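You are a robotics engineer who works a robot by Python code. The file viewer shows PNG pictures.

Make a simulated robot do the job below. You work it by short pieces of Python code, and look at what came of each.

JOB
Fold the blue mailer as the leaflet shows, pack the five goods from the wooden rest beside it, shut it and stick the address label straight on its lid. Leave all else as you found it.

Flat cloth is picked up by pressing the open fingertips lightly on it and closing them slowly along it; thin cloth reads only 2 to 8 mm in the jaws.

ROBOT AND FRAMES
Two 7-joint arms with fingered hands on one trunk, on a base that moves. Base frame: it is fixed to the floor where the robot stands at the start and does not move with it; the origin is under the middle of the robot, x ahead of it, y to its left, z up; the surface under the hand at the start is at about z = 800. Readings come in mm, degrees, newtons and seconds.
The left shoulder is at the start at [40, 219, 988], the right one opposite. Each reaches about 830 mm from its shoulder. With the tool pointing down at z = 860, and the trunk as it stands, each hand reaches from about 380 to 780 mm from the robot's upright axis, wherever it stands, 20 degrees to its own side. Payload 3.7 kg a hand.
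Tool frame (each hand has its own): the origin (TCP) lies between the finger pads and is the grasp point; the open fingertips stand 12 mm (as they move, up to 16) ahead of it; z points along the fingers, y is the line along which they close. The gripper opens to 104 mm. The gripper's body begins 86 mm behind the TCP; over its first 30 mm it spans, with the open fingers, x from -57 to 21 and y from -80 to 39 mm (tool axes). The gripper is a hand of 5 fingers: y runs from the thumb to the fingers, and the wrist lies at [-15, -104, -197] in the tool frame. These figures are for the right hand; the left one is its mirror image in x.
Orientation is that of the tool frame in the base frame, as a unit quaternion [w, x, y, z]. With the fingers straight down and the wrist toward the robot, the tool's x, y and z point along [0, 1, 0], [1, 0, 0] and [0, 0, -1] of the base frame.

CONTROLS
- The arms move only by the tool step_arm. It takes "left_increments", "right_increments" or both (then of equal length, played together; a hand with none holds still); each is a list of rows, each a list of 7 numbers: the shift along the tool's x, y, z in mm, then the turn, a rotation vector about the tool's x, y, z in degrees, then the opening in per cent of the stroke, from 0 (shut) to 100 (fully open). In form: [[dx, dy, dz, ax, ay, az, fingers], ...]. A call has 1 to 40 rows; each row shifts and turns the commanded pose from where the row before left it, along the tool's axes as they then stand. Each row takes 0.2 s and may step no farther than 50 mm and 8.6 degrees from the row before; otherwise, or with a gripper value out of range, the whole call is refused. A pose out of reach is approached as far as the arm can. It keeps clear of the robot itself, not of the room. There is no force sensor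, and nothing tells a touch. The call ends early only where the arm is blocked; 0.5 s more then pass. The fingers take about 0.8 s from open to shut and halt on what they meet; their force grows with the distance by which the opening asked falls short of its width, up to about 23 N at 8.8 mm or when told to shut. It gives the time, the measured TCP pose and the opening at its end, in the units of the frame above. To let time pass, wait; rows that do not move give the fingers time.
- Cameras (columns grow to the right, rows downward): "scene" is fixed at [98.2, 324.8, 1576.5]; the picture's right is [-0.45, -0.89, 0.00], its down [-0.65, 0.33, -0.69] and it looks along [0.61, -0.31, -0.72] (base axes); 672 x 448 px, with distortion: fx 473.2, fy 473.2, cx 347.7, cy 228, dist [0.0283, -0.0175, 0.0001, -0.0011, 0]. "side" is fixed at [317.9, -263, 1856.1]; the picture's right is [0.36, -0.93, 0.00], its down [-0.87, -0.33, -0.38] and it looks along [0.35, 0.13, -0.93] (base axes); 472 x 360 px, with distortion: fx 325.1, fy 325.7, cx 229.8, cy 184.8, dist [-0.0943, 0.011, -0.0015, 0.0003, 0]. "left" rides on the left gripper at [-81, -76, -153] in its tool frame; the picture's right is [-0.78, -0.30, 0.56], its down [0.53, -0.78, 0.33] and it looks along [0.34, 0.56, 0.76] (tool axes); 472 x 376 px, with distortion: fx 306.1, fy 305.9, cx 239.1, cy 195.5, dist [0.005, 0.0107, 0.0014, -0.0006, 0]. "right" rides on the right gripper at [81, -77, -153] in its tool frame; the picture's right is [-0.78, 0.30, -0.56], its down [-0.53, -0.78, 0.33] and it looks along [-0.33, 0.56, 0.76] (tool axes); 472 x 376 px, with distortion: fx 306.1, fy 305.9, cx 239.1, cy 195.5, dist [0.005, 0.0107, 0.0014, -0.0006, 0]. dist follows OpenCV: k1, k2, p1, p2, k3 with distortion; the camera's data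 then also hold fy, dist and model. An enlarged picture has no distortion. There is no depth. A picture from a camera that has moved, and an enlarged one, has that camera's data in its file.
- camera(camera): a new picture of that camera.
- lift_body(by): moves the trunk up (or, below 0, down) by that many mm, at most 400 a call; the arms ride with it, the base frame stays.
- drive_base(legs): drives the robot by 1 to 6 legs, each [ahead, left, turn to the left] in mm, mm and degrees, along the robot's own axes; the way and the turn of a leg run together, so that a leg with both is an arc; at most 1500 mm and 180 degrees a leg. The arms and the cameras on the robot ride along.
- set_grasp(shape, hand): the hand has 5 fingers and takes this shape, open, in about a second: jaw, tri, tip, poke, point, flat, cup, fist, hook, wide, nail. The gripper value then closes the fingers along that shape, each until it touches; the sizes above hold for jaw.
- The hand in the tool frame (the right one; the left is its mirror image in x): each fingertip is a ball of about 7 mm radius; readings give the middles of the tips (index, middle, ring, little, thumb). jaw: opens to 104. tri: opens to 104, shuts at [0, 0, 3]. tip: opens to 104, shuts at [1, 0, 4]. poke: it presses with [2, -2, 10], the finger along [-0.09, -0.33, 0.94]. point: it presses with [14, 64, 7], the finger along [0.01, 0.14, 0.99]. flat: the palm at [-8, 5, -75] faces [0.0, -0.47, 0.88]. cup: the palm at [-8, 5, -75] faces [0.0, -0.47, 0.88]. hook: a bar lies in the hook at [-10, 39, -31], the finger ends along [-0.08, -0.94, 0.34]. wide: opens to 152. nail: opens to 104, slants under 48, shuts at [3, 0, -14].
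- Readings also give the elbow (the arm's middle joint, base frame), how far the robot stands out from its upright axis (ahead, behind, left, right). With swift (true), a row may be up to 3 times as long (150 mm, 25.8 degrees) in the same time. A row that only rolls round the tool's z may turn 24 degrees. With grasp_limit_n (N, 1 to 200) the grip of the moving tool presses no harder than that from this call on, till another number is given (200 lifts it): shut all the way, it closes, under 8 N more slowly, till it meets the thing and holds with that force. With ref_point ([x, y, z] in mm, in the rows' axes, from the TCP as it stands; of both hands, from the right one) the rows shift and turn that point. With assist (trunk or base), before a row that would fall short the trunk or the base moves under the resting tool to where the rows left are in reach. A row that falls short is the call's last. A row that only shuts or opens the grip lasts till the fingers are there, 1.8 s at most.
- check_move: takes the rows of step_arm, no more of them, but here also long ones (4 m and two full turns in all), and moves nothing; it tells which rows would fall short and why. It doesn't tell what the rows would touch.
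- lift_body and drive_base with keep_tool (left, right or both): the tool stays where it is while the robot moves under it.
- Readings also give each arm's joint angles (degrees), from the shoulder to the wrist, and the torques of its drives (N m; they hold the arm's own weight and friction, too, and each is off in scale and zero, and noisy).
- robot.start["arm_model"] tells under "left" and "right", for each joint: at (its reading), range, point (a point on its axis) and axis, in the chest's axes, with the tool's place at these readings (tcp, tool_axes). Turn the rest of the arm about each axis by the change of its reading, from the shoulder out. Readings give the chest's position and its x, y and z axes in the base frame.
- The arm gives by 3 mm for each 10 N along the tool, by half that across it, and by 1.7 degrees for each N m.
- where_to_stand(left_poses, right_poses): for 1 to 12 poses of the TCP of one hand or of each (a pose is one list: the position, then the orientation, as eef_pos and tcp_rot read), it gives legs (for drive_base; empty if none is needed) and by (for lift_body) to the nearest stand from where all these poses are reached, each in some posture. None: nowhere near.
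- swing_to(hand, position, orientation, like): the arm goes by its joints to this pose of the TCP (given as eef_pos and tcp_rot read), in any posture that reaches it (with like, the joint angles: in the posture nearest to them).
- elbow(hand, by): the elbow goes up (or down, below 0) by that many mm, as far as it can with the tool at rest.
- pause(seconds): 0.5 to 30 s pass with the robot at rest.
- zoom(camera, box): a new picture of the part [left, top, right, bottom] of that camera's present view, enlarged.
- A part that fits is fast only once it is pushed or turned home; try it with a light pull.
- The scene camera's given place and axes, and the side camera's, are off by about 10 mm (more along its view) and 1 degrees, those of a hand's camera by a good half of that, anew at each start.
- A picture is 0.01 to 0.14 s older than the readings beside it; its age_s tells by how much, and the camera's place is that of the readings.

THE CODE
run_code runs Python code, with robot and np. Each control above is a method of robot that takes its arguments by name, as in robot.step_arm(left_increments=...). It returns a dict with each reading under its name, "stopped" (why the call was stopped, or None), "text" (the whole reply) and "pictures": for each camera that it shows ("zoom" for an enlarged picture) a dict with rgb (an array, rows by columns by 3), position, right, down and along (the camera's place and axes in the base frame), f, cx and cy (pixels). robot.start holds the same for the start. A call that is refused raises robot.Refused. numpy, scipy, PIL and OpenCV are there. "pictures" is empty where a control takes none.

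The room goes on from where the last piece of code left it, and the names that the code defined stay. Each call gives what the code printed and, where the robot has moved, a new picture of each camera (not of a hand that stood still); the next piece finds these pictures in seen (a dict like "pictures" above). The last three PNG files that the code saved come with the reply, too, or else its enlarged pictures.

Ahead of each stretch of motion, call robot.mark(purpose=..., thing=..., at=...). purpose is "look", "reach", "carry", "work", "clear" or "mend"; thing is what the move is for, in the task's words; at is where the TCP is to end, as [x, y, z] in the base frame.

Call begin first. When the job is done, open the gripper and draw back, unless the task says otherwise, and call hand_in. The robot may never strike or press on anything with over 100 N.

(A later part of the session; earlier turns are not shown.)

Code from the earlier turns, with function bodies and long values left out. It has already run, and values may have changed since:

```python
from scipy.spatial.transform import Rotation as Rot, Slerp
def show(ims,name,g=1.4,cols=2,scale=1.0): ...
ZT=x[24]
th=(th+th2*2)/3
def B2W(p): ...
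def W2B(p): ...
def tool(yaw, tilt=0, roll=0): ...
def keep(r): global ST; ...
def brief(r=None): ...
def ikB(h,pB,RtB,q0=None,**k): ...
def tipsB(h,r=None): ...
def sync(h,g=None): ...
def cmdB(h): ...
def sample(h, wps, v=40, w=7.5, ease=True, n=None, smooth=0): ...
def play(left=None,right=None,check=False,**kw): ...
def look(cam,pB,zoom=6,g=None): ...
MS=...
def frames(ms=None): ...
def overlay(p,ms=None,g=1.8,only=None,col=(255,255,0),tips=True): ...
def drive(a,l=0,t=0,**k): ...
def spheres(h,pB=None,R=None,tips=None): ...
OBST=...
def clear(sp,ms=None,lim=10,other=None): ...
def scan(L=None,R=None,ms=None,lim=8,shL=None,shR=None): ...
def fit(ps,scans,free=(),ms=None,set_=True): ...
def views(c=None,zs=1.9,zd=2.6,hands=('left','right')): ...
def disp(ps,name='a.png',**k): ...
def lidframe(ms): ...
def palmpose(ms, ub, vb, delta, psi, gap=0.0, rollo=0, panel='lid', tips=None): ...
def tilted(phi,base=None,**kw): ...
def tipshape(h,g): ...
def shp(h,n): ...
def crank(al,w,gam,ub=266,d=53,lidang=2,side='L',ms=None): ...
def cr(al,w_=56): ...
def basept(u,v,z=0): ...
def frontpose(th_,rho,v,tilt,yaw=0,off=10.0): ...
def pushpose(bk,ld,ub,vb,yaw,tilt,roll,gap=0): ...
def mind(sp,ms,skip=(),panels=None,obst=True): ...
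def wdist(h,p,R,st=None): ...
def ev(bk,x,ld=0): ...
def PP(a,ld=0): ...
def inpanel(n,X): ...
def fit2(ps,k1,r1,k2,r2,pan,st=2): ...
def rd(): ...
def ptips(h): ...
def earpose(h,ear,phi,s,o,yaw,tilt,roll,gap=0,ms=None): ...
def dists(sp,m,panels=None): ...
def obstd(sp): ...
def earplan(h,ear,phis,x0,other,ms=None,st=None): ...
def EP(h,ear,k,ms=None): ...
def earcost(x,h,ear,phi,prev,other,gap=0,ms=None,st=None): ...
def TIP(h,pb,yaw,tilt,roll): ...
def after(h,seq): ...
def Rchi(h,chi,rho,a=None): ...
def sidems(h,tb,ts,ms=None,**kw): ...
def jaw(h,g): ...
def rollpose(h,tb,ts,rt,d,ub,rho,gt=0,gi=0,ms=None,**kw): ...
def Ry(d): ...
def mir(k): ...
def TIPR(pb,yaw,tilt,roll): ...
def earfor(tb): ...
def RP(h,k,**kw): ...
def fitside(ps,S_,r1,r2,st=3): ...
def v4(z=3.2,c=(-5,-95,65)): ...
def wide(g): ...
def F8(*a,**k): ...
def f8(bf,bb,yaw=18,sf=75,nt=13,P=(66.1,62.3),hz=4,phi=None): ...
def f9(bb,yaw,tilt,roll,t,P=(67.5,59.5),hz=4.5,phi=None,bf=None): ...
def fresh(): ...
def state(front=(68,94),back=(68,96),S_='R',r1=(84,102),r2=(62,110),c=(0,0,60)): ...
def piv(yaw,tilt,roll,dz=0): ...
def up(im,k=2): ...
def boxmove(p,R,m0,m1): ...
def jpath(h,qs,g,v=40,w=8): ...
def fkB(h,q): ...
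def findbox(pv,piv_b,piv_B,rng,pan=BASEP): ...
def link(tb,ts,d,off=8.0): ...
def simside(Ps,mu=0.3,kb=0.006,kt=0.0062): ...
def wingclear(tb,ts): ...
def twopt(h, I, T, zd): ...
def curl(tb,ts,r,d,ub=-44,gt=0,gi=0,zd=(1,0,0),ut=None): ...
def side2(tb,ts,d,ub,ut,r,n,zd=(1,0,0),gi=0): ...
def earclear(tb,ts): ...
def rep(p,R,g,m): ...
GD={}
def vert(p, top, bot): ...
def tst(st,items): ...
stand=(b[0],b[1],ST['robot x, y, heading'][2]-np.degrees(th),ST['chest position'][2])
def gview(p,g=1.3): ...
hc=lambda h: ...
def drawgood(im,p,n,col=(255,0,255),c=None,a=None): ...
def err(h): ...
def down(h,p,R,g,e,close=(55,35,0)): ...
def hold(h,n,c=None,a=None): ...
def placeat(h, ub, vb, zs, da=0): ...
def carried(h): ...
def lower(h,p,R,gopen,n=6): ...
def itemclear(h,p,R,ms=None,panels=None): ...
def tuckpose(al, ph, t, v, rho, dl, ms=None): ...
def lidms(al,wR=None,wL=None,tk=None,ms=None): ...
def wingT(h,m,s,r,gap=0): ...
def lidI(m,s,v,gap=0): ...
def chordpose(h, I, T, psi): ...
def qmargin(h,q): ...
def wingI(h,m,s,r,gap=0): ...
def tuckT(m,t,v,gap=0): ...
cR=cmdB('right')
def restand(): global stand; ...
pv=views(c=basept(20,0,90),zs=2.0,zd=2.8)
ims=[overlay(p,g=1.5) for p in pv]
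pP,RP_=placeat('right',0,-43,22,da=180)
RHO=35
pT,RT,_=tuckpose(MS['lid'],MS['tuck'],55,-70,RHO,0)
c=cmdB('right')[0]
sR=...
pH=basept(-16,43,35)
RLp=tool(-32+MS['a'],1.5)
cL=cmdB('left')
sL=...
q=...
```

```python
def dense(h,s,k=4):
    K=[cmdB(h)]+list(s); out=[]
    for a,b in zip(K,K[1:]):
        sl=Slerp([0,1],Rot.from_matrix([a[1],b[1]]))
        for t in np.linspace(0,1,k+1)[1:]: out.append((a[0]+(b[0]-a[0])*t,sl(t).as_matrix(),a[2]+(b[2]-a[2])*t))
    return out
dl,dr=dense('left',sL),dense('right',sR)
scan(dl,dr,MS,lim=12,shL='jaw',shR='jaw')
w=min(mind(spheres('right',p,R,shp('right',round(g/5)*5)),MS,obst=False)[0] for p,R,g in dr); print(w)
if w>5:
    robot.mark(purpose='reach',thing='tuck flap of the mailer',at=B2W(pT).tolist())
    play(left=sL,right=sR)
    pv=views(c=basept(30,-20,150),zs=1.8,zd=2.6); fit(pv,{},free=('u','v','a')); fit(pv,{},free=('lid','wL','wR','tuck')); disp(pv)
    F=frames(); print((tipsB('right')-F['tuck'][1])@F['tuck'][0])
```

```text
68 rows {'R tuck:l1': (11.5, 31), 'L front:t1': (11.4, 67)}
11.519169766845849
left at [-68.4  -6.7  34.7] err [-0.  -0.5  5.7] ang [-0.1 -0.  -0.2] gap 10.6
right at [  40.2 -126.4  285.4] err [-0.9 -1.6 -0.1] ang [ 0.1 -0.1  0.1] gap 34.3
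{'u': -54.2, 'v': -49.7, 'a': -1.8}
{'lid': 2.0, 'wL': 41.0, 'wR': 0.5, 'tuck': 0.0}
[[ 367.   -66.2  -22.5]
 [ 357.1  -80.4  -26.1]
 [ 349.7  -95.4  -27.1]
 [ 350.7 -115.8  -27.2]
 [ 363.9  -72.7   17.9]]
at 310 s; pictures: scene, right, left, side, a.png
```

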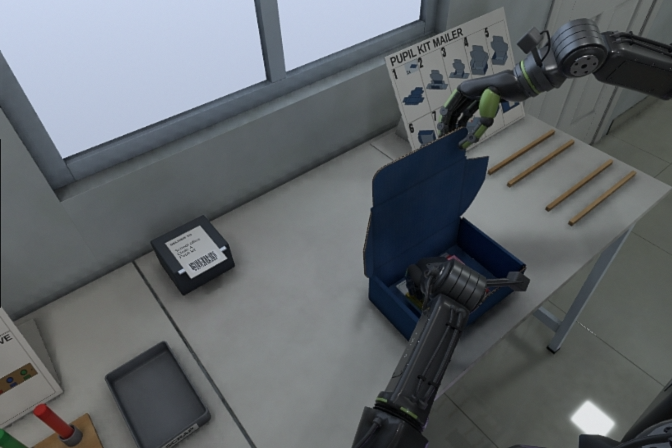

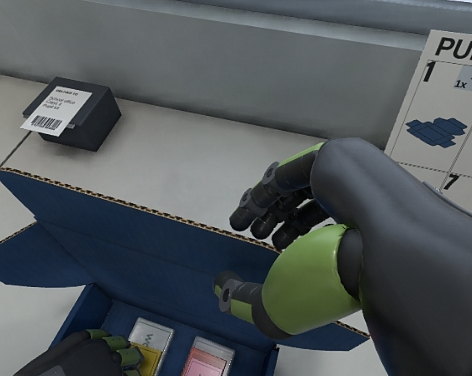

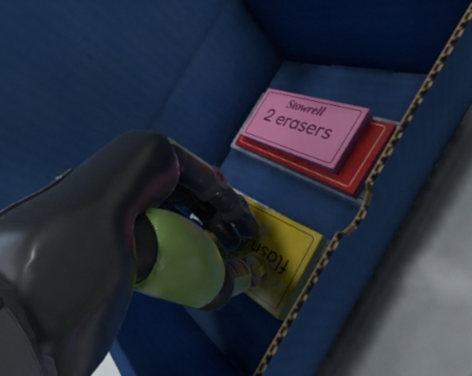

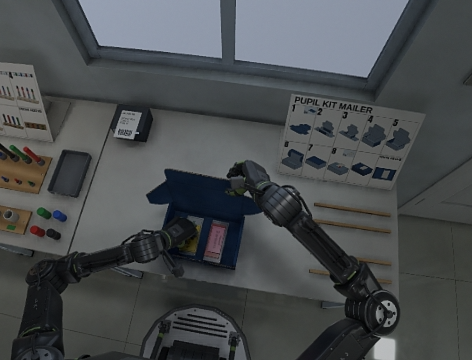

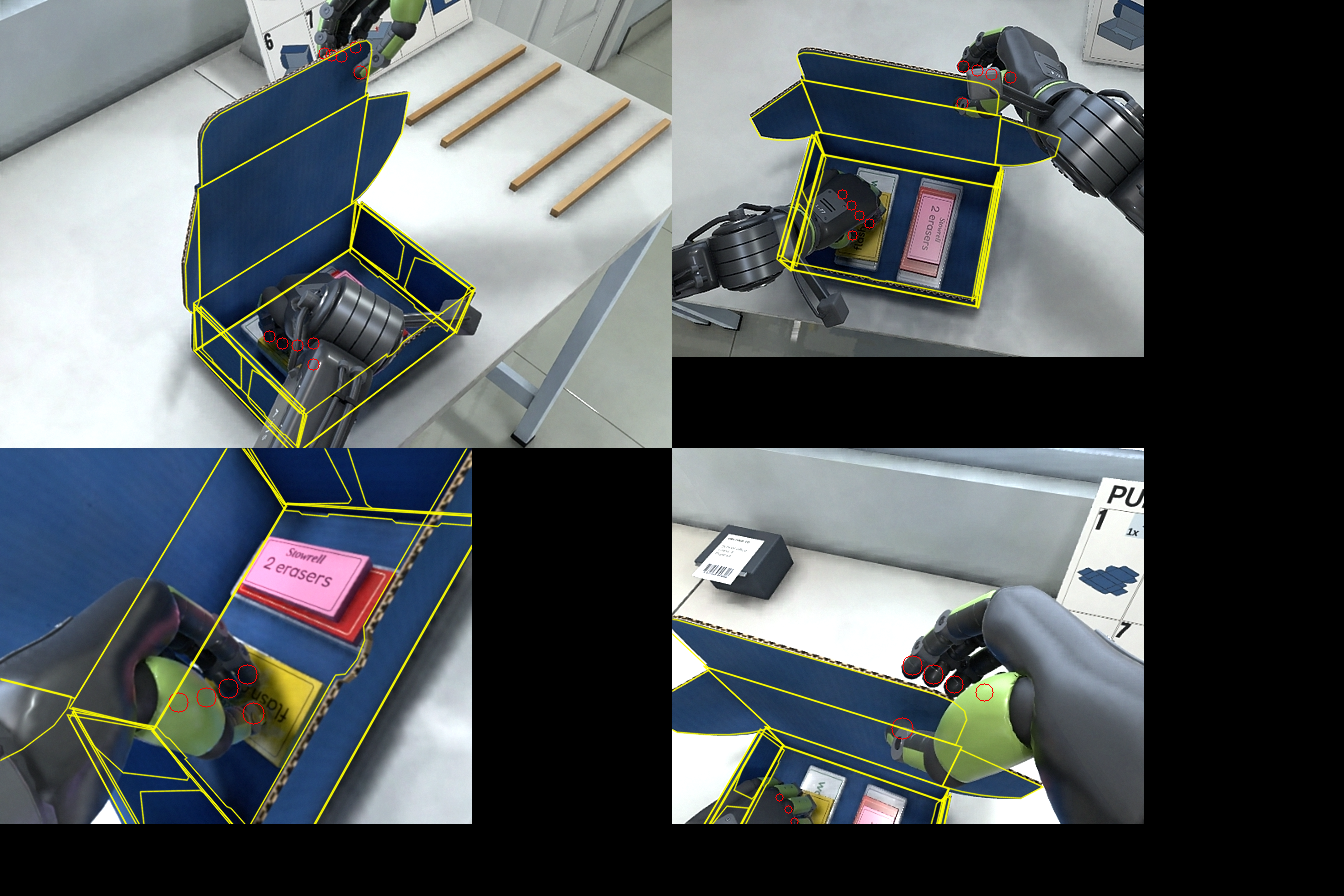

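```python
TP=lambda al,ph,dl,g=0: tuckpose(al,ph,55.5,-71,RHO,dl)[:2]+(g,)
p0,R0,_=TP(2,0,0)
s=[(p0,R0,18),(p0,R0,0),(p0,R0,0)]
with after('right',s): s+=sample('right',[TP(4,4,8),TP(8,14,11),TP(11,26,7),TP(14,40,2),TP(16,56,-3)],n=10)
play(right=s,check=True)
robot.mark(purpose='work',thing='tuck flap of the mailer',at=B2W(s[-1][0]).tolist())
play(right=s); brief()
MS.update(lid=16,tuck=56)
pv=views(c=basept(20,-20,150),zs=1.8,zd=2.6); fit(pv,{'lid':(4,30,['lid','wR','wL']),'tuck':(20,80)},free=('u','v','a','lid','wL','wR','tuck')); disp(pv)
F=frames(); print((tipsB('right')-F['tuck'][1])@F['tuck'][0])
```

```text
every row is in reach
right fingertips at the last pose, as now bent (base frame): [[534.0, -158.0, 1071.0], [546.0, -170.0, 1071.0], [555.0, -183.0, 1069.0], [558.0, -203.0, 1070.0], [520.0, -166.0, 1034.0]]
right at [ -55.3 -123.1  256.6] err [-4.  -0.6  6.9] ang [ 0.  -0.8  0.2] gap 0.2
left B [-68.9  -7.   34.9] gap 10.0 jaw q [42.0, 33.0, -63.0, 115.0, 31.0, -70.0, 36.0] tq [7.17, 1.72, 0.42, 0.69, 0.38, -0.52, 0.02]
right B [ -55.3 -123.1  256.6] gap 0.2 jaw q [35.0, 55.0, -65.0, 135.0, -55.0, -46.0, 115.0] tq [7.06, 2.92, 1.78, 1.63, 0.64, -0.14, -0.15]
t 314.2 base [63.0, -181.7, 11.4] chest [65.0, -182.5, 1178.9]
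{'lid': 19.2, 'tuck': 42.0, 'u': -54.6, 'v': -49.2, 'a': -1.9, 'wL': 40.0, 'wR': 1.2}
[[ 367.6  -65.    -8.1]
 [ 359.1  -80.8   -8. ]
 [ 350.3  -95.1   -7.9]
 [ 352.4 -116.2   -5.1]
 [ 363.9  -70.9    5. ]]
at 314 s; pictures: scene, right, side, a.png
```

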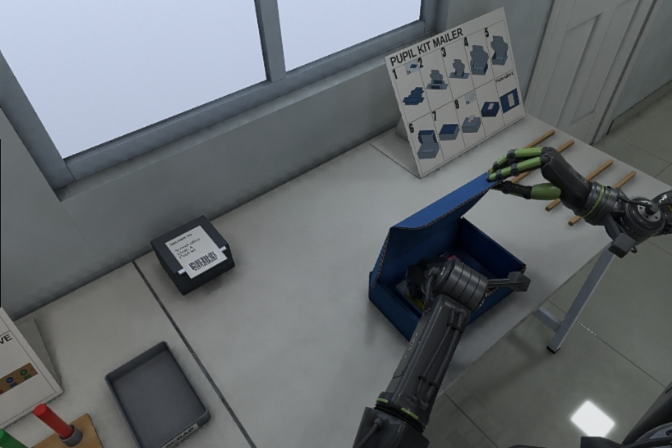

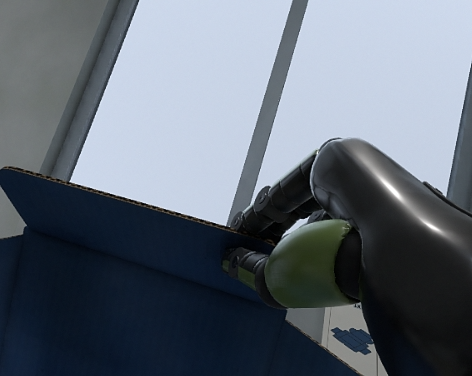

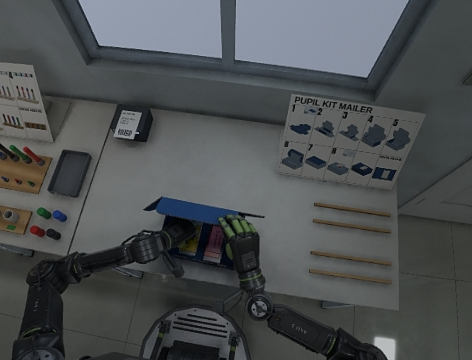

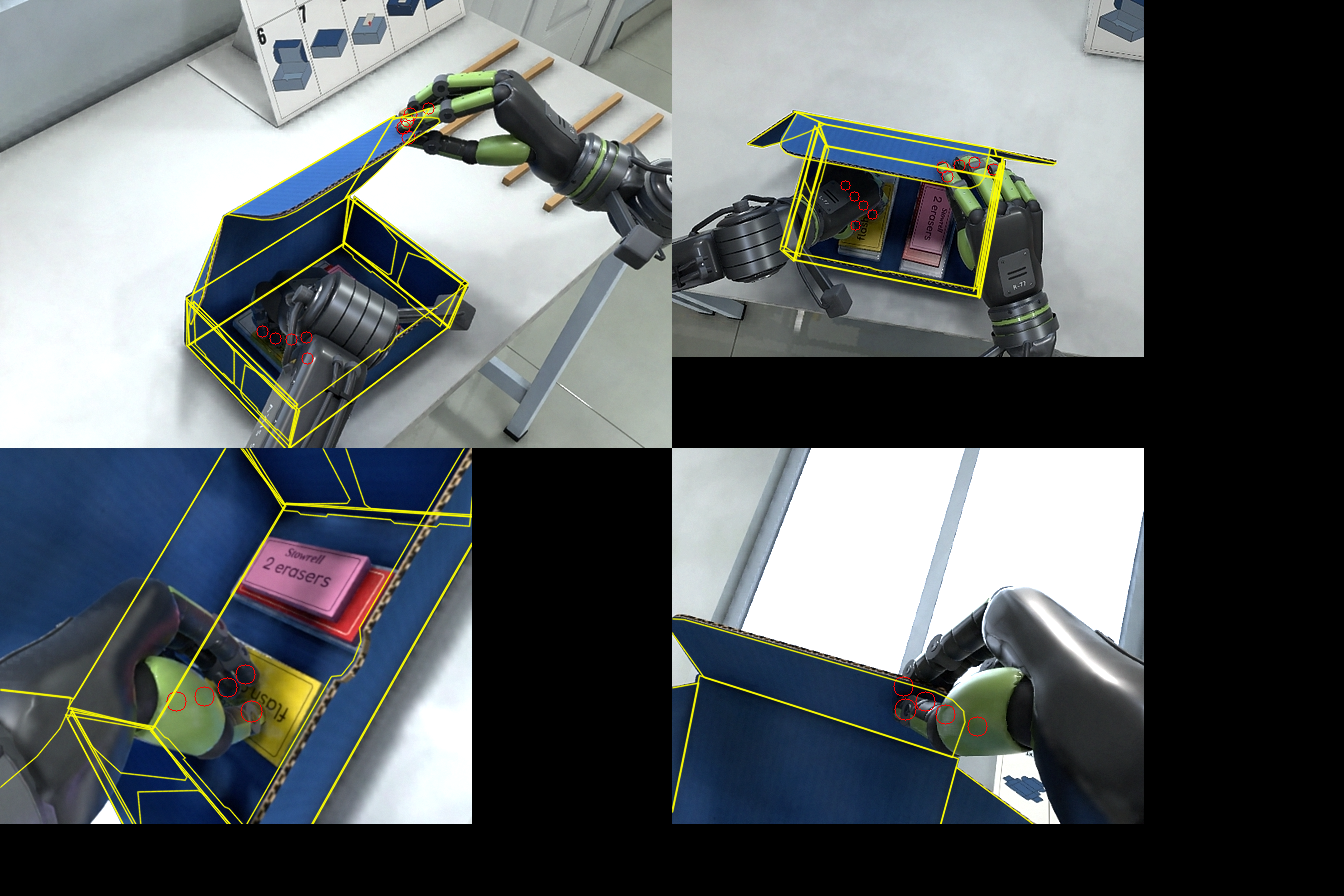

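```python
s=sample('right',[TP(15,72,-8),TP(14.5,88,-14),TP(14,105,-20)],n=9)
scan(None,s,[{**MS,'lid':17,'tuck':t} for t in np.linspace(48,98,9)],lim=10,shR='jaw')
play(right=s,check=True)
play(right=s); brief()
MS.update(lid=17,tuck=98)
pv=views(c=basept(10,-20,140),zs=1.8,zd=2.6); fit(pv,{'lid':(6,30,['lid','wR','wL']),'tuck':(70,115)},free=('u','v','a','lid','wL','wR','tuck')); disp(pv)
F=frames(); print((tipsB('right')-F['tuck'][1])@F['tuck'][0])
```

```text
9 rows {'R tuck:i2': (5.0, 0), 'R tuck:i3': (-7.5, 0), 'R tuck:m2': (5.9, 7), 'R tuck:m3': (-7.5, 4), 'R tuck:r2': (5.5, 7), 'R tuck:r3': (-7.5, 5), 'R tuck:l3': (-0.8, 6), 'R tuck:t3': (3.0, 8), 'R tuck:t2': (7.5, 8)}
every row is in reach
right fingertips at the last pose, as now bent (base frame): [[530.0, -156.0, 1016.0], [541.0, -170.0, 1016.0], [551.0, -183.0, 1015.0], [553.0, -204.0, 1012.0], [533.0, -162.0, 1004.0]]
right at [ -50.1 -123.   213.3] err [-3.7 -0.8  6.4] ang [ 0.1 -1.4  0.2] gap 0.2
left B [-68.   -7.2  34.8] gap 11.4 jaw q [42.0, 33.0, -63.0, 115.0, 31.0, -70.0, 36.0] tq [6.46, 2.2, -0.14, 0.93, 0.49, -0.62, 0.03]
right B [ -50.1 -123.   213.3] gap 0.2 jaw q [29.0, 46.0, -70.0, 108.0, -116.0, -59.0, 148.0] tq [5.86, 2.46, 1.25, 2.3, 0.5, 0.65, 0.22]
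t 316.4 base [63.0, -181.6, 11.4] chest [65.0, -182.4, 1178.8]
{'lid': 14.2, 'tuck': 99.5, 'u': -54.0, 'v': -49.4, 'a': -2.1, 'wL': 42.5, 'wR': 1.2}
[[ 366.6  -65.5   -7.6]
 [ 356.8  -79.5   -8.3]
 [ 349.4  -94.7   -7.8]
 [ 352.6 -115.8   -2.6]
 [ 366.4  -73.     3.7]]
at 316 s; pictures: scene, right, side, a.png
```

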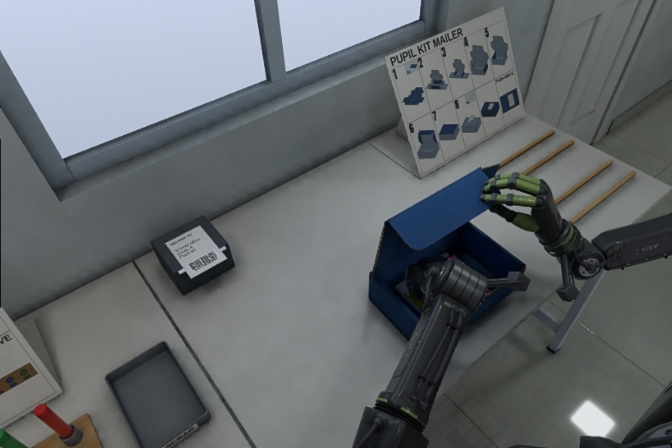

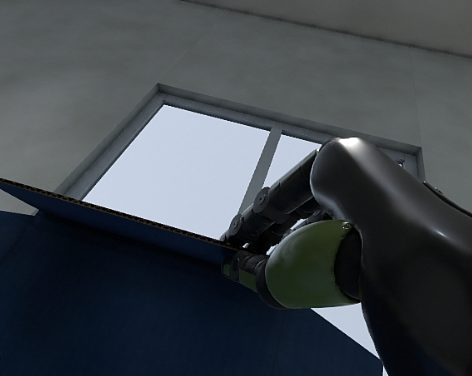

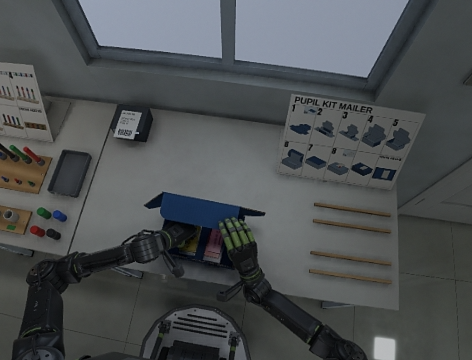

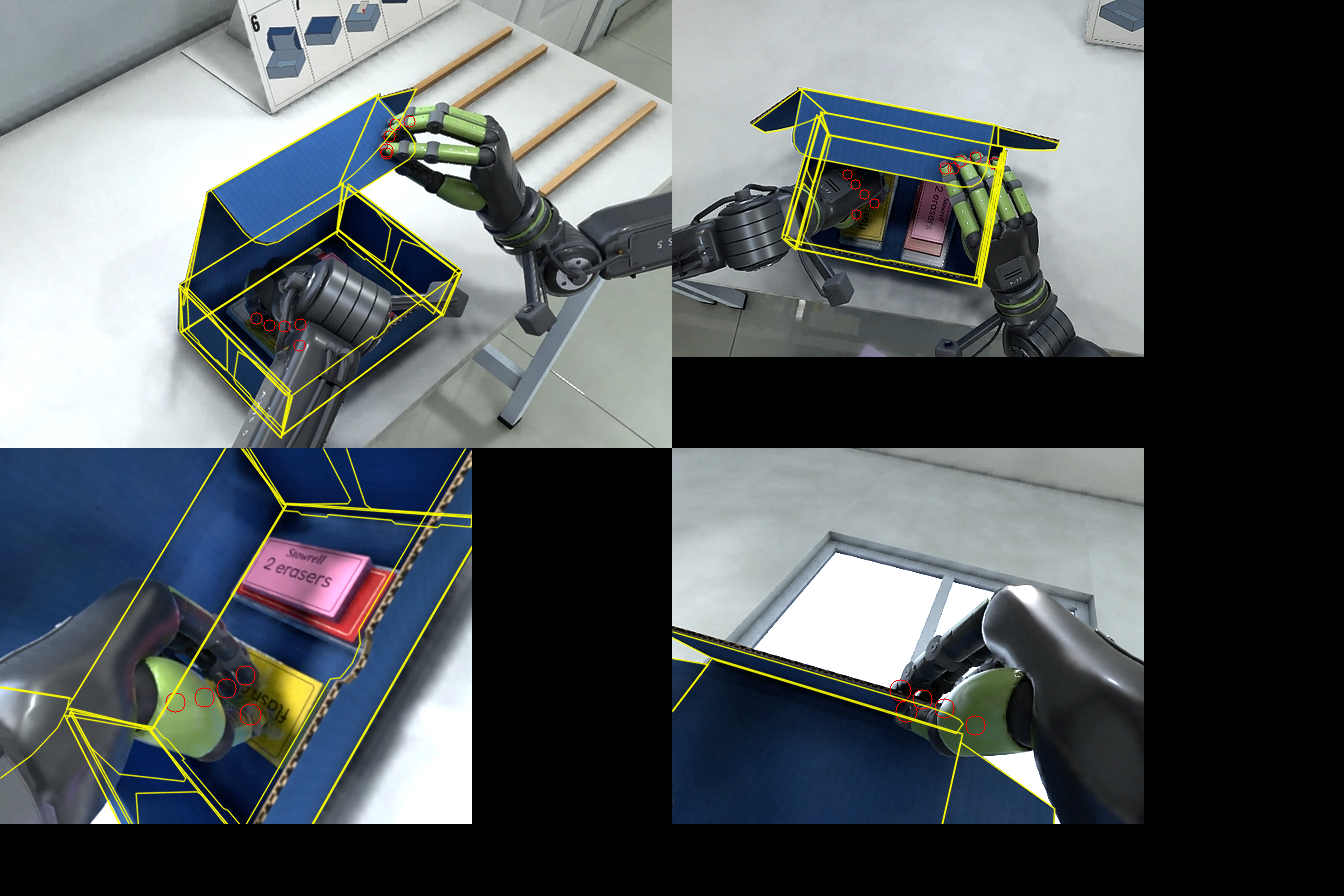

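```python
def WP(al,ph,yaw,ro,s_=56,r_=48,gap=0,g=50):
    m=lidms(al,ph,None,48); R=tool(yaw+MS['a'],5)@Ry(ro); return (wingI('right',m,s_,r_,gap)-R@jaw('right',g)[0],R,g)
s=sample('right',[TP(11,80,-10),TP(5,53,-2)],n=7)
p,R,_=s[-1]; s+=[(p,R,16),(p-R[:,2]*8,R,32),(p-R[:,2]*28,R,42)]
pw,Rw,_=WP(-3,0,75,25,gap=8)
with after('right',s): s+=sample('right',[(p-R[:,2]*52+[0,-12,0],R,46),((-50,-255,275),tool(18,25)@Ry(33),50),((5,-322,215),tool(50,8)@Ry(28),50),((55,-292,160),Rw,50),(pw+[8,-8,4],Rw,50),(pw,Rw,50)],v=36,w=7.8,smooth=2)
mr={**MS,'lid':4,'tuck':50}
d=dense('right',s)[36:]; scan(None,d,mr,lim=12,shR='jaw'); print(len(s)); play(right=s,check=True)
q=np.array(ST['right_joint angles'])
for p_,R_,g in s[::2]+[s[-1]]: q,e=ikB('right',p_,R_,q); print(q.round(),round(e,1),round(wdist('right',p_,R_)))
```

```text
68 rows {'R tuck:i3': (10.8, 1), 'R tuck:m3': (11.2, 1), 'R wR:i3': (10.9, 67)}
26
every row is in reach
right fingertips at the last pose, as now bent (base frame): [[635.0, -263.0, 930.0], [652.0, -261.0, 923.0], [668.0, -261.0, 919.0], [687.0, -269.0, 924.0], [642.0, -274.0, 927.0]]
[  30.   47.  -71.  111. -109.  -55.  146.] 0.0 381
[ 30.  51. -66. 124. -83. -45. 131.] 0.0 326
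[ 42.  54. -69. 130. -49. -45. 115.] 0.0 295
[ 53.  55. -71. 133. -23. -48. 108.] 0.0 285
[ 53.  56. -71. 134. -23. -48. 108.] 0.0 278
[ 53.  64. -69. 139. -21. -46. 110.] 0.0 253
[ 62.  77. -70. 137.   1. -27. 105.] 0.0 266
[ 67.  82. -69. 126.  82. -17.  34.] 0.0 318
[ 62.  77. -58. 109. 120. -38.  -7.] 0.0 389
[ 65.  66. -58.  89. 125. -61. -22.] 0.0 466
[ 72.  52. -61.  67. 122. -81. -35.] 0.0 534
[ 77.  36. -66.  42. 120. -94. -54.] 0.0 587
[ 77.  28. -68.  33. 118. -94. -61.] 0.0 598
[ 74.  29. -68.  39. 119. -91. -59.] 0.0 590
at 316 s; pictures: scene, side
```

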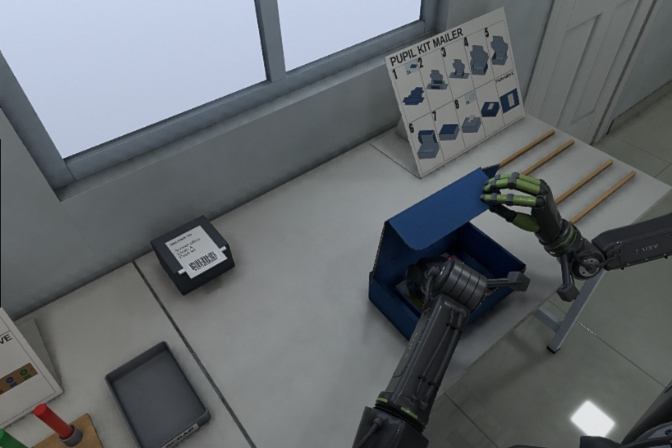

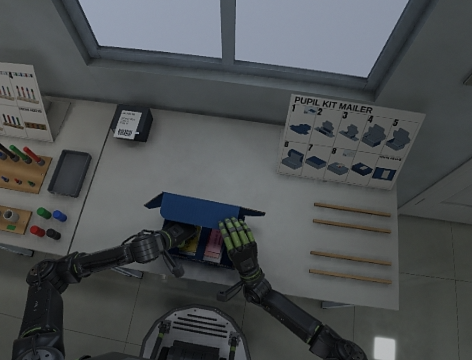

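```python
s=sample('right',[TP(11,80,-10),TP(5,53,-2)],n=7)
p,R,_=s[-1]; s+=[(p,R,16),(p-R[:,2]*8,R,32),(p-R[:,2]*28,R,42)]
with after('right',s): s+=sample('right',[(p-R[:,2]*48+[4,-14,0],tool(0,42)@Ry(28),46),((-35,-255,272),tool(12,18)@Ry(20),50),((5,-315,215),tool(42,6)@Ry(18),50)],v=36,w=7.8,smooth=2)
scan(None,dense('right',s)[36:],mr,lim=12,shR='jaw')
q=np.array(ST['right_joint angles'])
for p_,R_,g in s[8:]: q,e=ikB('right',p_,R_,q); print(q.round(),round(e,1),round(wdist('right',p_,R_)))
robot.mark(purpose='clear',thing='tuck flap of the mailer',at=B2W(s[-1][0]).tolist())
play(right=s); brief()
MS.update(lid=4,tuck=50)
pv=views(c=basept(20,-20,150),zs=1.8,zd=2.6); fit(pv,{'lid':(-3,16,['lid','wR','wL']),'tuck':(30,70)},free=('u','v','a','lid','wL','wR','tuck')); disp(pv)
```

```text
44 rows {'R tuck:i3': (10.8, 1), 'R tuck:m3': (11.2, 1)}
[ 52.  56. -69. 134. -22. -47. 107.] 0.0 278
[ 52.  60. -69. 137. -21. -48. 107.] 0.0 262
[ 56.  63. -69. 139. -12. -49. 104.] 0.0 252
[ 63.  66. -70. 141.   5. -52.  97.] 0.0 246
[ 70.  71. -70. 138.  23. -45.  87.] 0.0 259
[ 75.  75. -72. 133.  44. -41.  72.] 0.0 282
[ 79.  75. -72. 127.  64. -43.  55.] 0.0 311
[ 79.  75. -72. 120.  81. -43.  35.] 0.0 345
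[ 77.  73. -70. 111.  96. -46.  15.] 0.0 382
[ 76.  70. -69. 102. 106. -52.  -1.] 0.0 419
[ 76.  66. -68.  93. 112. -60. -14.] 0.0 453
[ 75.  63. -68.  87. 114. -64. -20.] 0.0 474
right at [   5.3 -317.3  215.9] err [ 0.3 -2.3  0.9] ang [ 0.1  0.  -0.1] gap 51.0
left B [-67.2  -6.9  33.9] gap 8.8 jaw q [42.0, 33.0, -63.0, 115.0, 31.0, -70.0, 36.0] tq [7.94, 2.61, 0.36, 0.72, 0.34, -0.76, 0.0]
right B [   5.3 -317.3  215.9] gap 51.0 jaw q [76.0, 64.0, -68.0, 87.0, 114.0, -64.0, -20.0] tq [14.76, 0.59, 6.58, 1.31, 0.43, 0.37, 0.07]
t 322.2 base [63.0, -181.6, 11.4] chest [67.2, -183.2, 1177.5]
{'lid': 5.2, 'tuck': 49.5, 'u': -53.9, 'v': -49.8, 'a': -1.9, 'wL': 42.0, 'wR': 1.2}
at 322 s; pictures: scene, right, side, a.png
```

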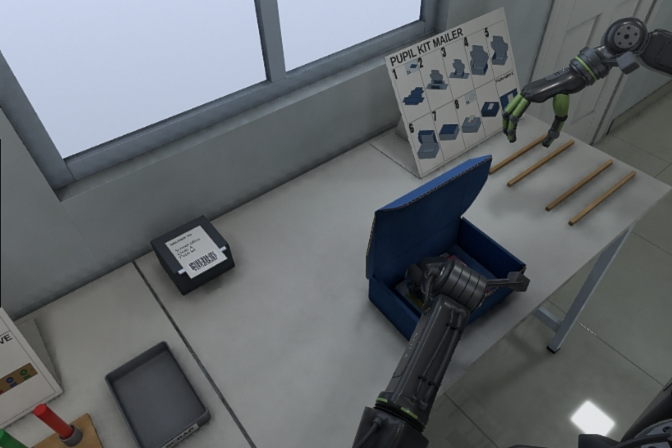

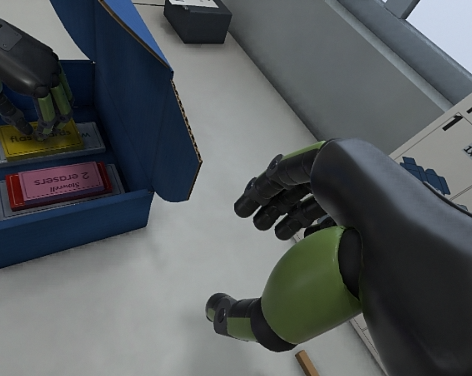

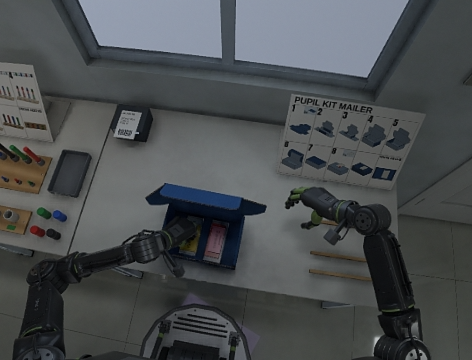

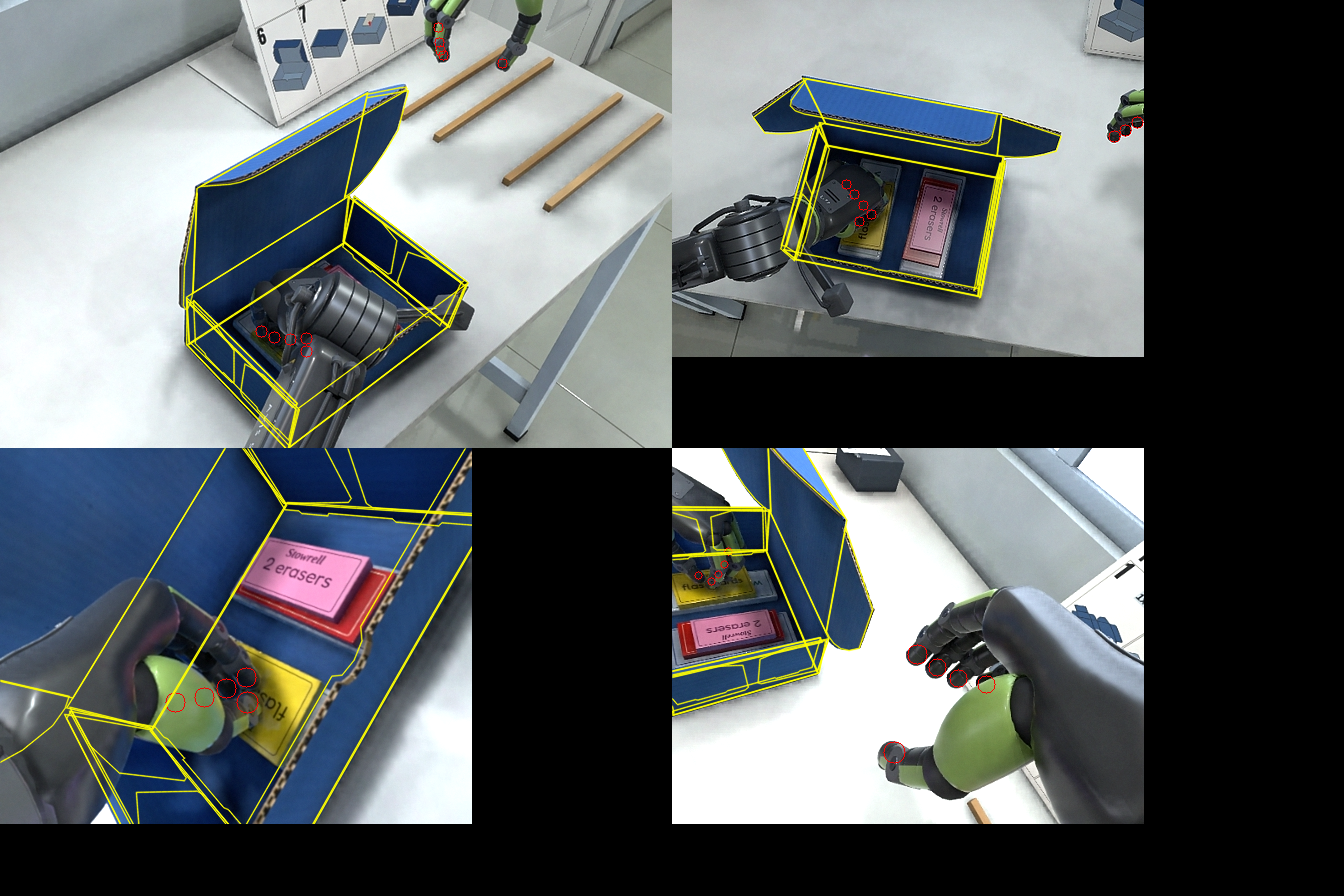

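```python
WK=[(0,0,68,23),(6,20,61,26),(10,45,49,29),(10,68,34,31),(6,92,20,33)]
WPk=lambda k,gap=0: WP(*k,s_=60,r_=46,gap=gap)
pw,Rw,_=WPk(WK[0],6)
s=sample('right',[((42,-288,168),tool(60,5)@Ry(21),50),(pw+[5,-10,6],Rw,50),(pw,Rw,50)],v=30,smooth=1)
scan(None,dense('right',s),MS,lim=12,shR='jaw')
with after('right',s): s+=sample('right',[WPk(k) for k in WK],n=12,smooth=1)
for k in WK:
    p,R,g=WPk(k); print(k,round(wdist('right',p,R)),clear(spheres('right',p,R,jaw('right',50)),lidms(k[0],k[1]),10,spheres('left')))
play(right=s,check=True)
robot.mark(purpose='work',thing='right wing of the lid',at=B2W(s[-1][0]).tolist())
play(right=s); brief()
MS.update(lid=11,wR=88)
pv=views(c=basept(20,-40,140),zs=1.8,zd=2.6); fit(pv,{'lid':(0,26,['lid','tuck','wL']),'wR':(60,105)},free=('u','v','a','lid','wL','wR','tuck')); disp(pv)
F=frames(); print((tipsB('right')-F['wR'][1])@F['wR'][0])
```

```text
24 rows {'R wR:i3': (7.2, 23)}
(0, 0, 68, 23) 554 {'wR:i2': 6.9, 'wR:i3': 0.0}
(6, 20, 61, 26) 521 {'wR:i2': 6.6, 'wR:i3': -0.0}
(10, 45, 49, 29) 471 {'wR:i2': 5.0, 'wR:i3': 0.0}
(10, 68, 34, 31) 414 {'wR:i2': 3.1, 'wR:i3': 0.0}
(6, 92, 20, 33) 367 {'wR:i1': 10.0, 'wR:i2': 0.4, 'wR:i3': 0.0}
every row is in reach
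right fingertips at the last pose, as now bent (base frame): [[564.0, -206.0, 932.0], [571.0, -218.0, 923.0], [580.0, -232.0, 917.0], [591.0, -248.0, 919.0], [509.0, -243.0, 924.0]]
right at [ -52.6 -189.2  127.6] err [-0.5 -2.7  0.2] ang [-0.  -0.1 -0.4] gap 51.2
left B [-67.6  -6.9  34.1] gap 8.2 jaw q [42.0, 33.0, -63.0, 115.0, 31.0, -70.0, 36.0] tq [7.33, 2.0, 0.52, 0.58, 0.22, -0.73, 0.06]
right B [ -52.6 -189.2  127.6] gap 51.2 jaw q [65.0, 65.0, -80.0, 116.0, 77.0, -31.0, 41.0] tq [12.01, -0.12, 7.06, 3.6, 0.13, 0.72, -0.01]
t 326.2 base [63.0, -181.6, 11.4] chest [66.2, -183.9, 1175.9]
{'lid': 13.5, 'wR': 95.0, 'u': -56.5, 'v': -49.4, 'a': -1.5, 'wL': 42.5, 'tuck': 47.5}
[[ 217.4 -151.9  -14.2]
 [ 207.5 -146.5  -27.6]
 [ 200.4 -140.4  -42.5]
 [ 201.4 -130.9  -59.9]
 [ 217.7 -209.2  -46.6]]
at 326 s; pictures: scene, right, side, a.png
```

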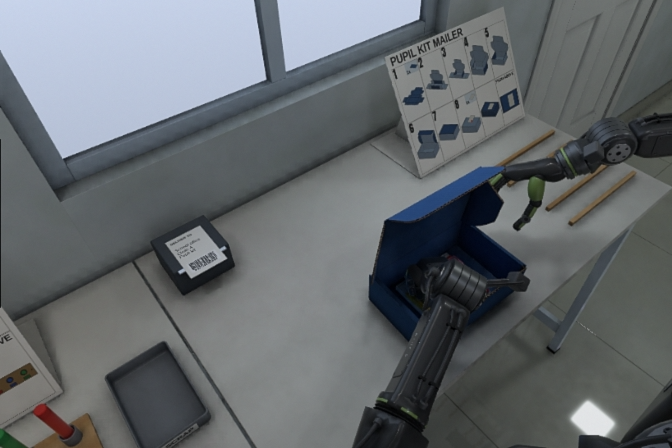

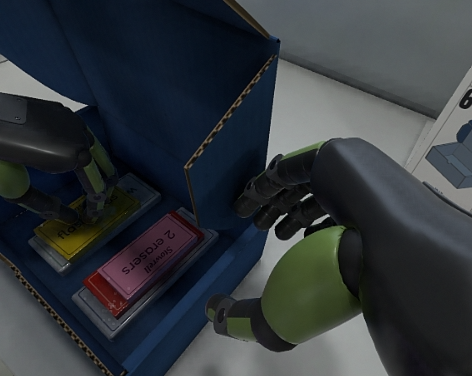

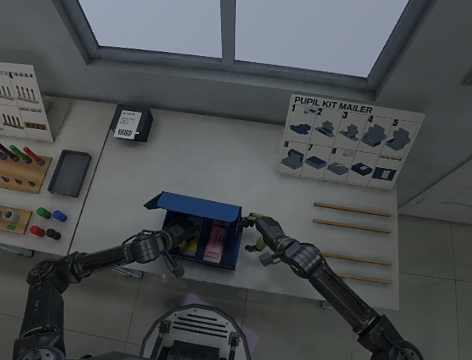

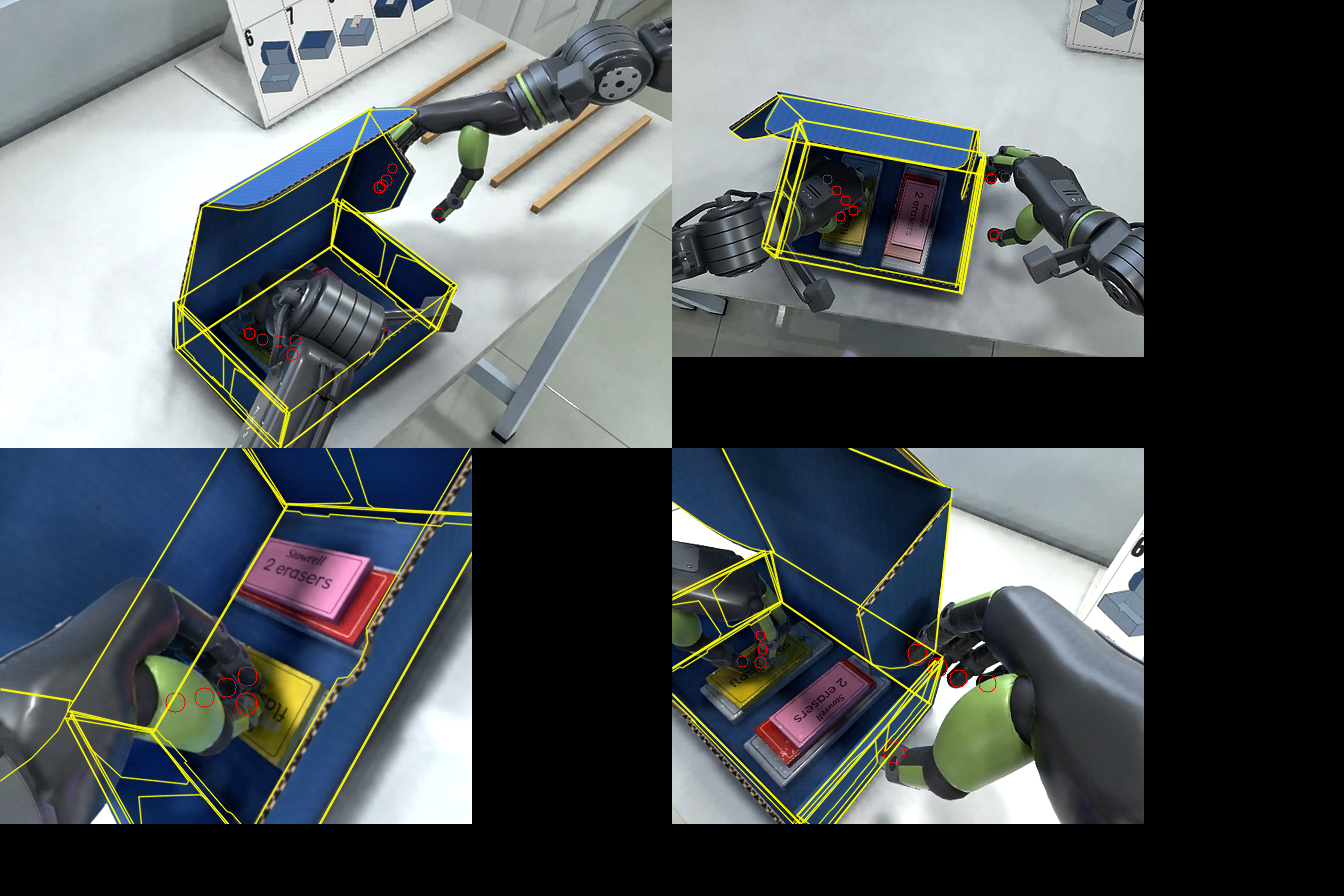

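```python
def RS(h,yaw,tl,ro):
    sv=1 if h=='right' else -1; return tool(sv*yaw+MS['a'],tl)@Ry(sv*ro)
def BT(h,al,ph,yaw,tl,ro,g=54,gap=0,s_=96,r_=48):
    m=lidms(al,ph,ph,49); R=RS(h,yaw,tl,ro); return (wingT(h,m,s_,r_,gap+1)-R@jaw(h,g)[4],R,g)
def BC(h,al,psi,ph=89,sI=98,vI=82,gi=1,gap=0,s_=96,r_=48):
    m=lidms(al,ph,ph,49); return chordpose(h,lidI(m,sI,vI*(1 if h=='left' else -1),gi),wingT(h,m,s_,r_,gap+1),psi)
for al,psi in((6,46),(20,40),(38,33),(55,26)):
    p,R,g=BC('right',al,psi); print(al,round(g),p.round(),np.round(Rot.from_matrix(tool(MS['a']).T@R).as_euler('ZXY',degrees=True)),round(wdist('right',p,R)),ikB('right',p,R)[0].round(),clear(spheres('right',p,R,jaw('right',g)),lidms(al,89,89,49),9))
for k in[(0,44,52,8,46),(2,58,46,8,46),(4,74,38,8,46)]:
    for h in('right','left'):
        p,R,g=BT(h,*k); print(h,k,p.round(),round(wdist(h,p,R)),clear(spheres(h,p,R,jaw(h,g)),lidms(k[0],k[1],k[1],49),14))
```

```text
6 53 [   1. -157.  170.] [-32.  -4.  46.] 468 [ 60.  49. -62.  89. 114. -51.   4.] {'lid:i3': 1.0, 'lid:m3': 6.6, 'wR:t3': 0.5}
20 53 [ -21. -156.  161.] [-33. -15.  41.] 431 [ 52.  54. -58.  99. 113. -40.  -5.] {'lid:i3': 1.0, 'lid:m3': 6.3, 'wR:t3': 0.5}
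38 53 [ -45. -156.  141.] [-38. -29.  36.] 411 [ 37.  56. -50. 104. 121. -31. -31.] {'lid:i3': 1.0, 'lid:m3': 5.5, 'wR:t3': 0.5}
55 53 [ -60. -155.  117.] [-46. -41.  31.] 427 [  77.   59. -112.  100.   30.   32.   61.] {'lid:i3': 1.0, 'lid:m3': 4.1, 'wR:t3': 0.5, 'oR:t3': 5.6, 'tR:t3': 4.8, 'iR:t3': 6.3}
right (0, 44, 52, 8, 46) [  24. -178.  178.] 552 {'lid:i3': 4.5, 'wR:i3': 13.3, 'wR:t2': 10.5, 'wR:t3': 0.5}
left (0, 44, 52, 8, 46) [ 30.  75. 178.] 564 {'lid:i3': 4.7, 'wL:i3': 13.6, 'wL:t2': 10.5, 'wL:t3': 0.5}
right (2, 58, 46, 8, 46) [  14. -173.  177.] 523 {'lid:i3': 1.6, 'lid:m3': 11.0, 'wR:i3': 14.0, 'wR:t2': 12.3, 'wR:t3': 0.5}
left (2, 58, 46, 8, 46) [ 20.  71. 177.] 535 {'lid:i3': 1.8, 'lid:m3': 11.2, 'wL:t2': 12.4, 'wL:t3': 0.5}
right (4, 74, 38, 8, 46) [   6. -166.  175.] 489 {'lid:i3': 1.0, 'lid:m3': 8.9, 'wR:t2': 13.6, 'wR:t3': 0.4}
left (4, 74, 38, 8, 46) [ 12.  64. 175.] 501 {'lid:i3': 1.2, 'lid:m3': 9.1, 'wL:t2': 13.7, 'wL:t3': 0.6}
at 326 s; pictures: none, as the robot has not moved
```

```python
m0=lidms(1,46,42,49)
B0={h:BT(h,1,46 if h=='right' else 42,48,8,46,gap=7) for h in('left','right')}
sR=sample('right',[WPk((7,70,32,31)),WPk((3,48,42,33)),WPk((1,46,46,37),12)],n=7,smooth=1)
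pB,RB_,_=B0['right']
with after('right',sR): sR2=sample('right',[((sR[-1][0]+pB)/2+[12,-6,0],RB_,54),(pB+[3,-3,0],RB_,54),B0['right']],n=9,smooth=1)
c=cmdB('left')[0]; pB,RB_,_=B0['left']
sL=[cmdB('left')]*3+sample('left',[(c+[0,0,30],None,10),(c+[-14,4,100],None,20),((-92,110,165),RS('left',38,4,14),45),((-30,182,195),RS('left',44,6,30),54),((30,150,195),RB_,54),(pB+[8,18,4],RB_,54),B0['left']],v=34,smooth=2)
sR=sR+sR2
dl=dense('left',sL); dr=dense('right',sR)
scan(dl[12:],None,m0,lim=12,shL='jaw'); scan(None,dr[28:],m0,lim=12,shR='jaw'); print(len(sL),len(sR)); play(left=sL,right=sR,check=True)
q=np.array(ST['left_joint angles'])
for p_,R_,g in sL[3::2]+[sL[-1]]: q,e=ikB('left',p_,R_,q); print(q.round(),round(e,1),round(wdist('left',p_,R_)))
```

```text
60 rows {'L wL:l1': (-4.9, 25), 'L wL:l2': (-7.1, 26), 'L wL:l3': (-1.8, 27), 'L wL:r1': (-6.4, 28), 'L wL:r2': (-5.4, 28), 'L wL:r3': (0.8, 29), 'L wL:m1': (-2.6, 31), 'L wL:m2': (-2.5, 31), 'L wL:m3': (1.2, 32), 'L wL:i1': (10.9, 33), 'L wL:i2': (2.5, 34), 'L wL:i3': (4.0, 34), 'L wL:t3': (7.5, 59)}
36 rows {'R wR:t3': (7.5, 35)}
18 16
every row is in reach
left fingertips at the last pose, as now bent (base frame): [[574.0, 41.0, 983.0], [583.0, 48.0, 970.0], [594.0, 58.0, 960.0], [608.0, 72.0, 959.0], [565.0, 55.0, 977.0]]
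right fingertips at the last pose, as now bent (base frame): [[627.0, -179.0, 986.0], [638.0, -184.0, 974.0], [651.0, -191.0, 965.0], [668.0, -199.0, 962.0], [597.0, -237.0, 973.0]]
[ 44.  34. -62. 117.  34. -73.  36.] 0.0 359
[ 49.  35. -58. 123.  40. -80.  37.] 0.0 333
[ 49.  46. -50. 126.  56. -75.  31.] 0.0 319
[ 44.  57. -39. 120.  78. -66.  15.] 0.0 341
[ 44.  56. -32. 101.  99. -73.  -6.] 0.0 422
[ 53.  45. -33.  75. 108. -85. -18.] 0.0 510
[ 60.  33. -36.  54. 110. -91. -24.] 0.0 564
[ 60.  29. -38.  56. 108. -86. -22.] 0.0 560
[ 60.  29. -38.  56. 109. -86. -22.] 0.0 560
at 326 s; pictures: scene, side
```

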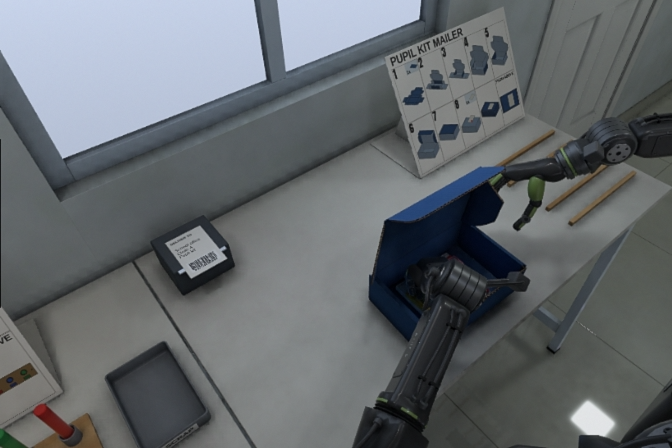

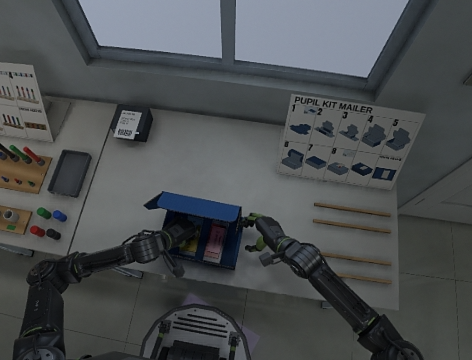

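```python
sL=[cmdB('left')]*3+sample('left',[(c+[0,0,30],None,10),(c+[-16,4,98],None,20),((-112,105,155),RS('left',38,4,12),42),((-78,190,182),RS('left',43,6,28),54),((5,182,195),RS('left',47,8,42),54),((42,125,188),RB_,54),(pB+[7,14,3],RB_,54),B0['left']],v=36,smooth=2)
dl=dense('left',sL); scan(dl[12:],None,m0,lim=16,shL='jaw'); print(len(sL))
w=min(mind(spheres('left',p,R,shp('left',round(g/5)*5)),m0,obst=False)[0] for p,R,g in dl[16:-8]); print(w)
if w>7:
    robot.mark(purpose='reach',thing='both wings of the lid',at=B2W(sL[-1][0]).tolist())
    play(left=sL,right=sR); brief()
    MS.update(lid=6,wR=46)
    pv=views(c=basept(30,0,140),zs=1.8,zd=2.6); fit(pv,{'lid':(0,16,['lid','tuck']),'wR':(30,60)},free=('u','v','a','lid','wL','wR','tuck')); disp(pv)
    F=frames()
    for h,n in(('left','wL'),('right','wR')): T=tipsB(h); print(h,(T[4]-F[n][1])@F[n][0],(T[0]-F['lid'][1])@F['lid'][0])
```

```text
64 rows {'L front:t1': (15.4, 0), 'L wL:l1': (10.5, 25), 'L wL:l2': (11.5, 25), 'L wL:r1': (15.3, 29), 'L wL:t3': (7.5, 63), 'L lid:i3': (15.7, 63)}
19
10.490722417175036
left at [ 36.1  82.7 176.3] err [-0.9  0.5 -1.3] ang [-0.1  0.1 -0.1] gap 55.0
right at [  27.5 -184.8  176.6] err [ 0.5 -0.9 -1. ] ang [ 0.   0.  -0.3] gap 54.6
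left B [ 36.1  82.7 176.3] gap 55.0 jaw q [60.0, 32.0, -42.0, 59.0, 112.0, -83.0, -21.0] tq [16.76, 2.08, 3.9, 2.68, 1.1, -0.07, 0.08]
right B [  27.5 -184.8  176.6] gap 54.6 jaw q [69.0, 41.0, -68.0, 65.0, 132.0, -69.0, -25.0] tq [17.87, -0.02, 6.77, 2.99, 0.97, -0.09, 0.04]
t 330.5 base [63.0, -181.6, 11.4] chest [68.5, -182.8, 1178.5]
{'lid': 12.0, 'wR': 46.5, 'u': -59.2, 'v': -49.4, 'a': -2.4, 'wL': 43.0, 'tuck': 46.5}
left [251.4 154.6 -27.1] [259.6 105.6 -36. ]
right [ 251.3 -148.3  -28.8] [ 259.8 -101.1  -38.2]
at 330 s; pictures: scene, right, left, side, a.png
```

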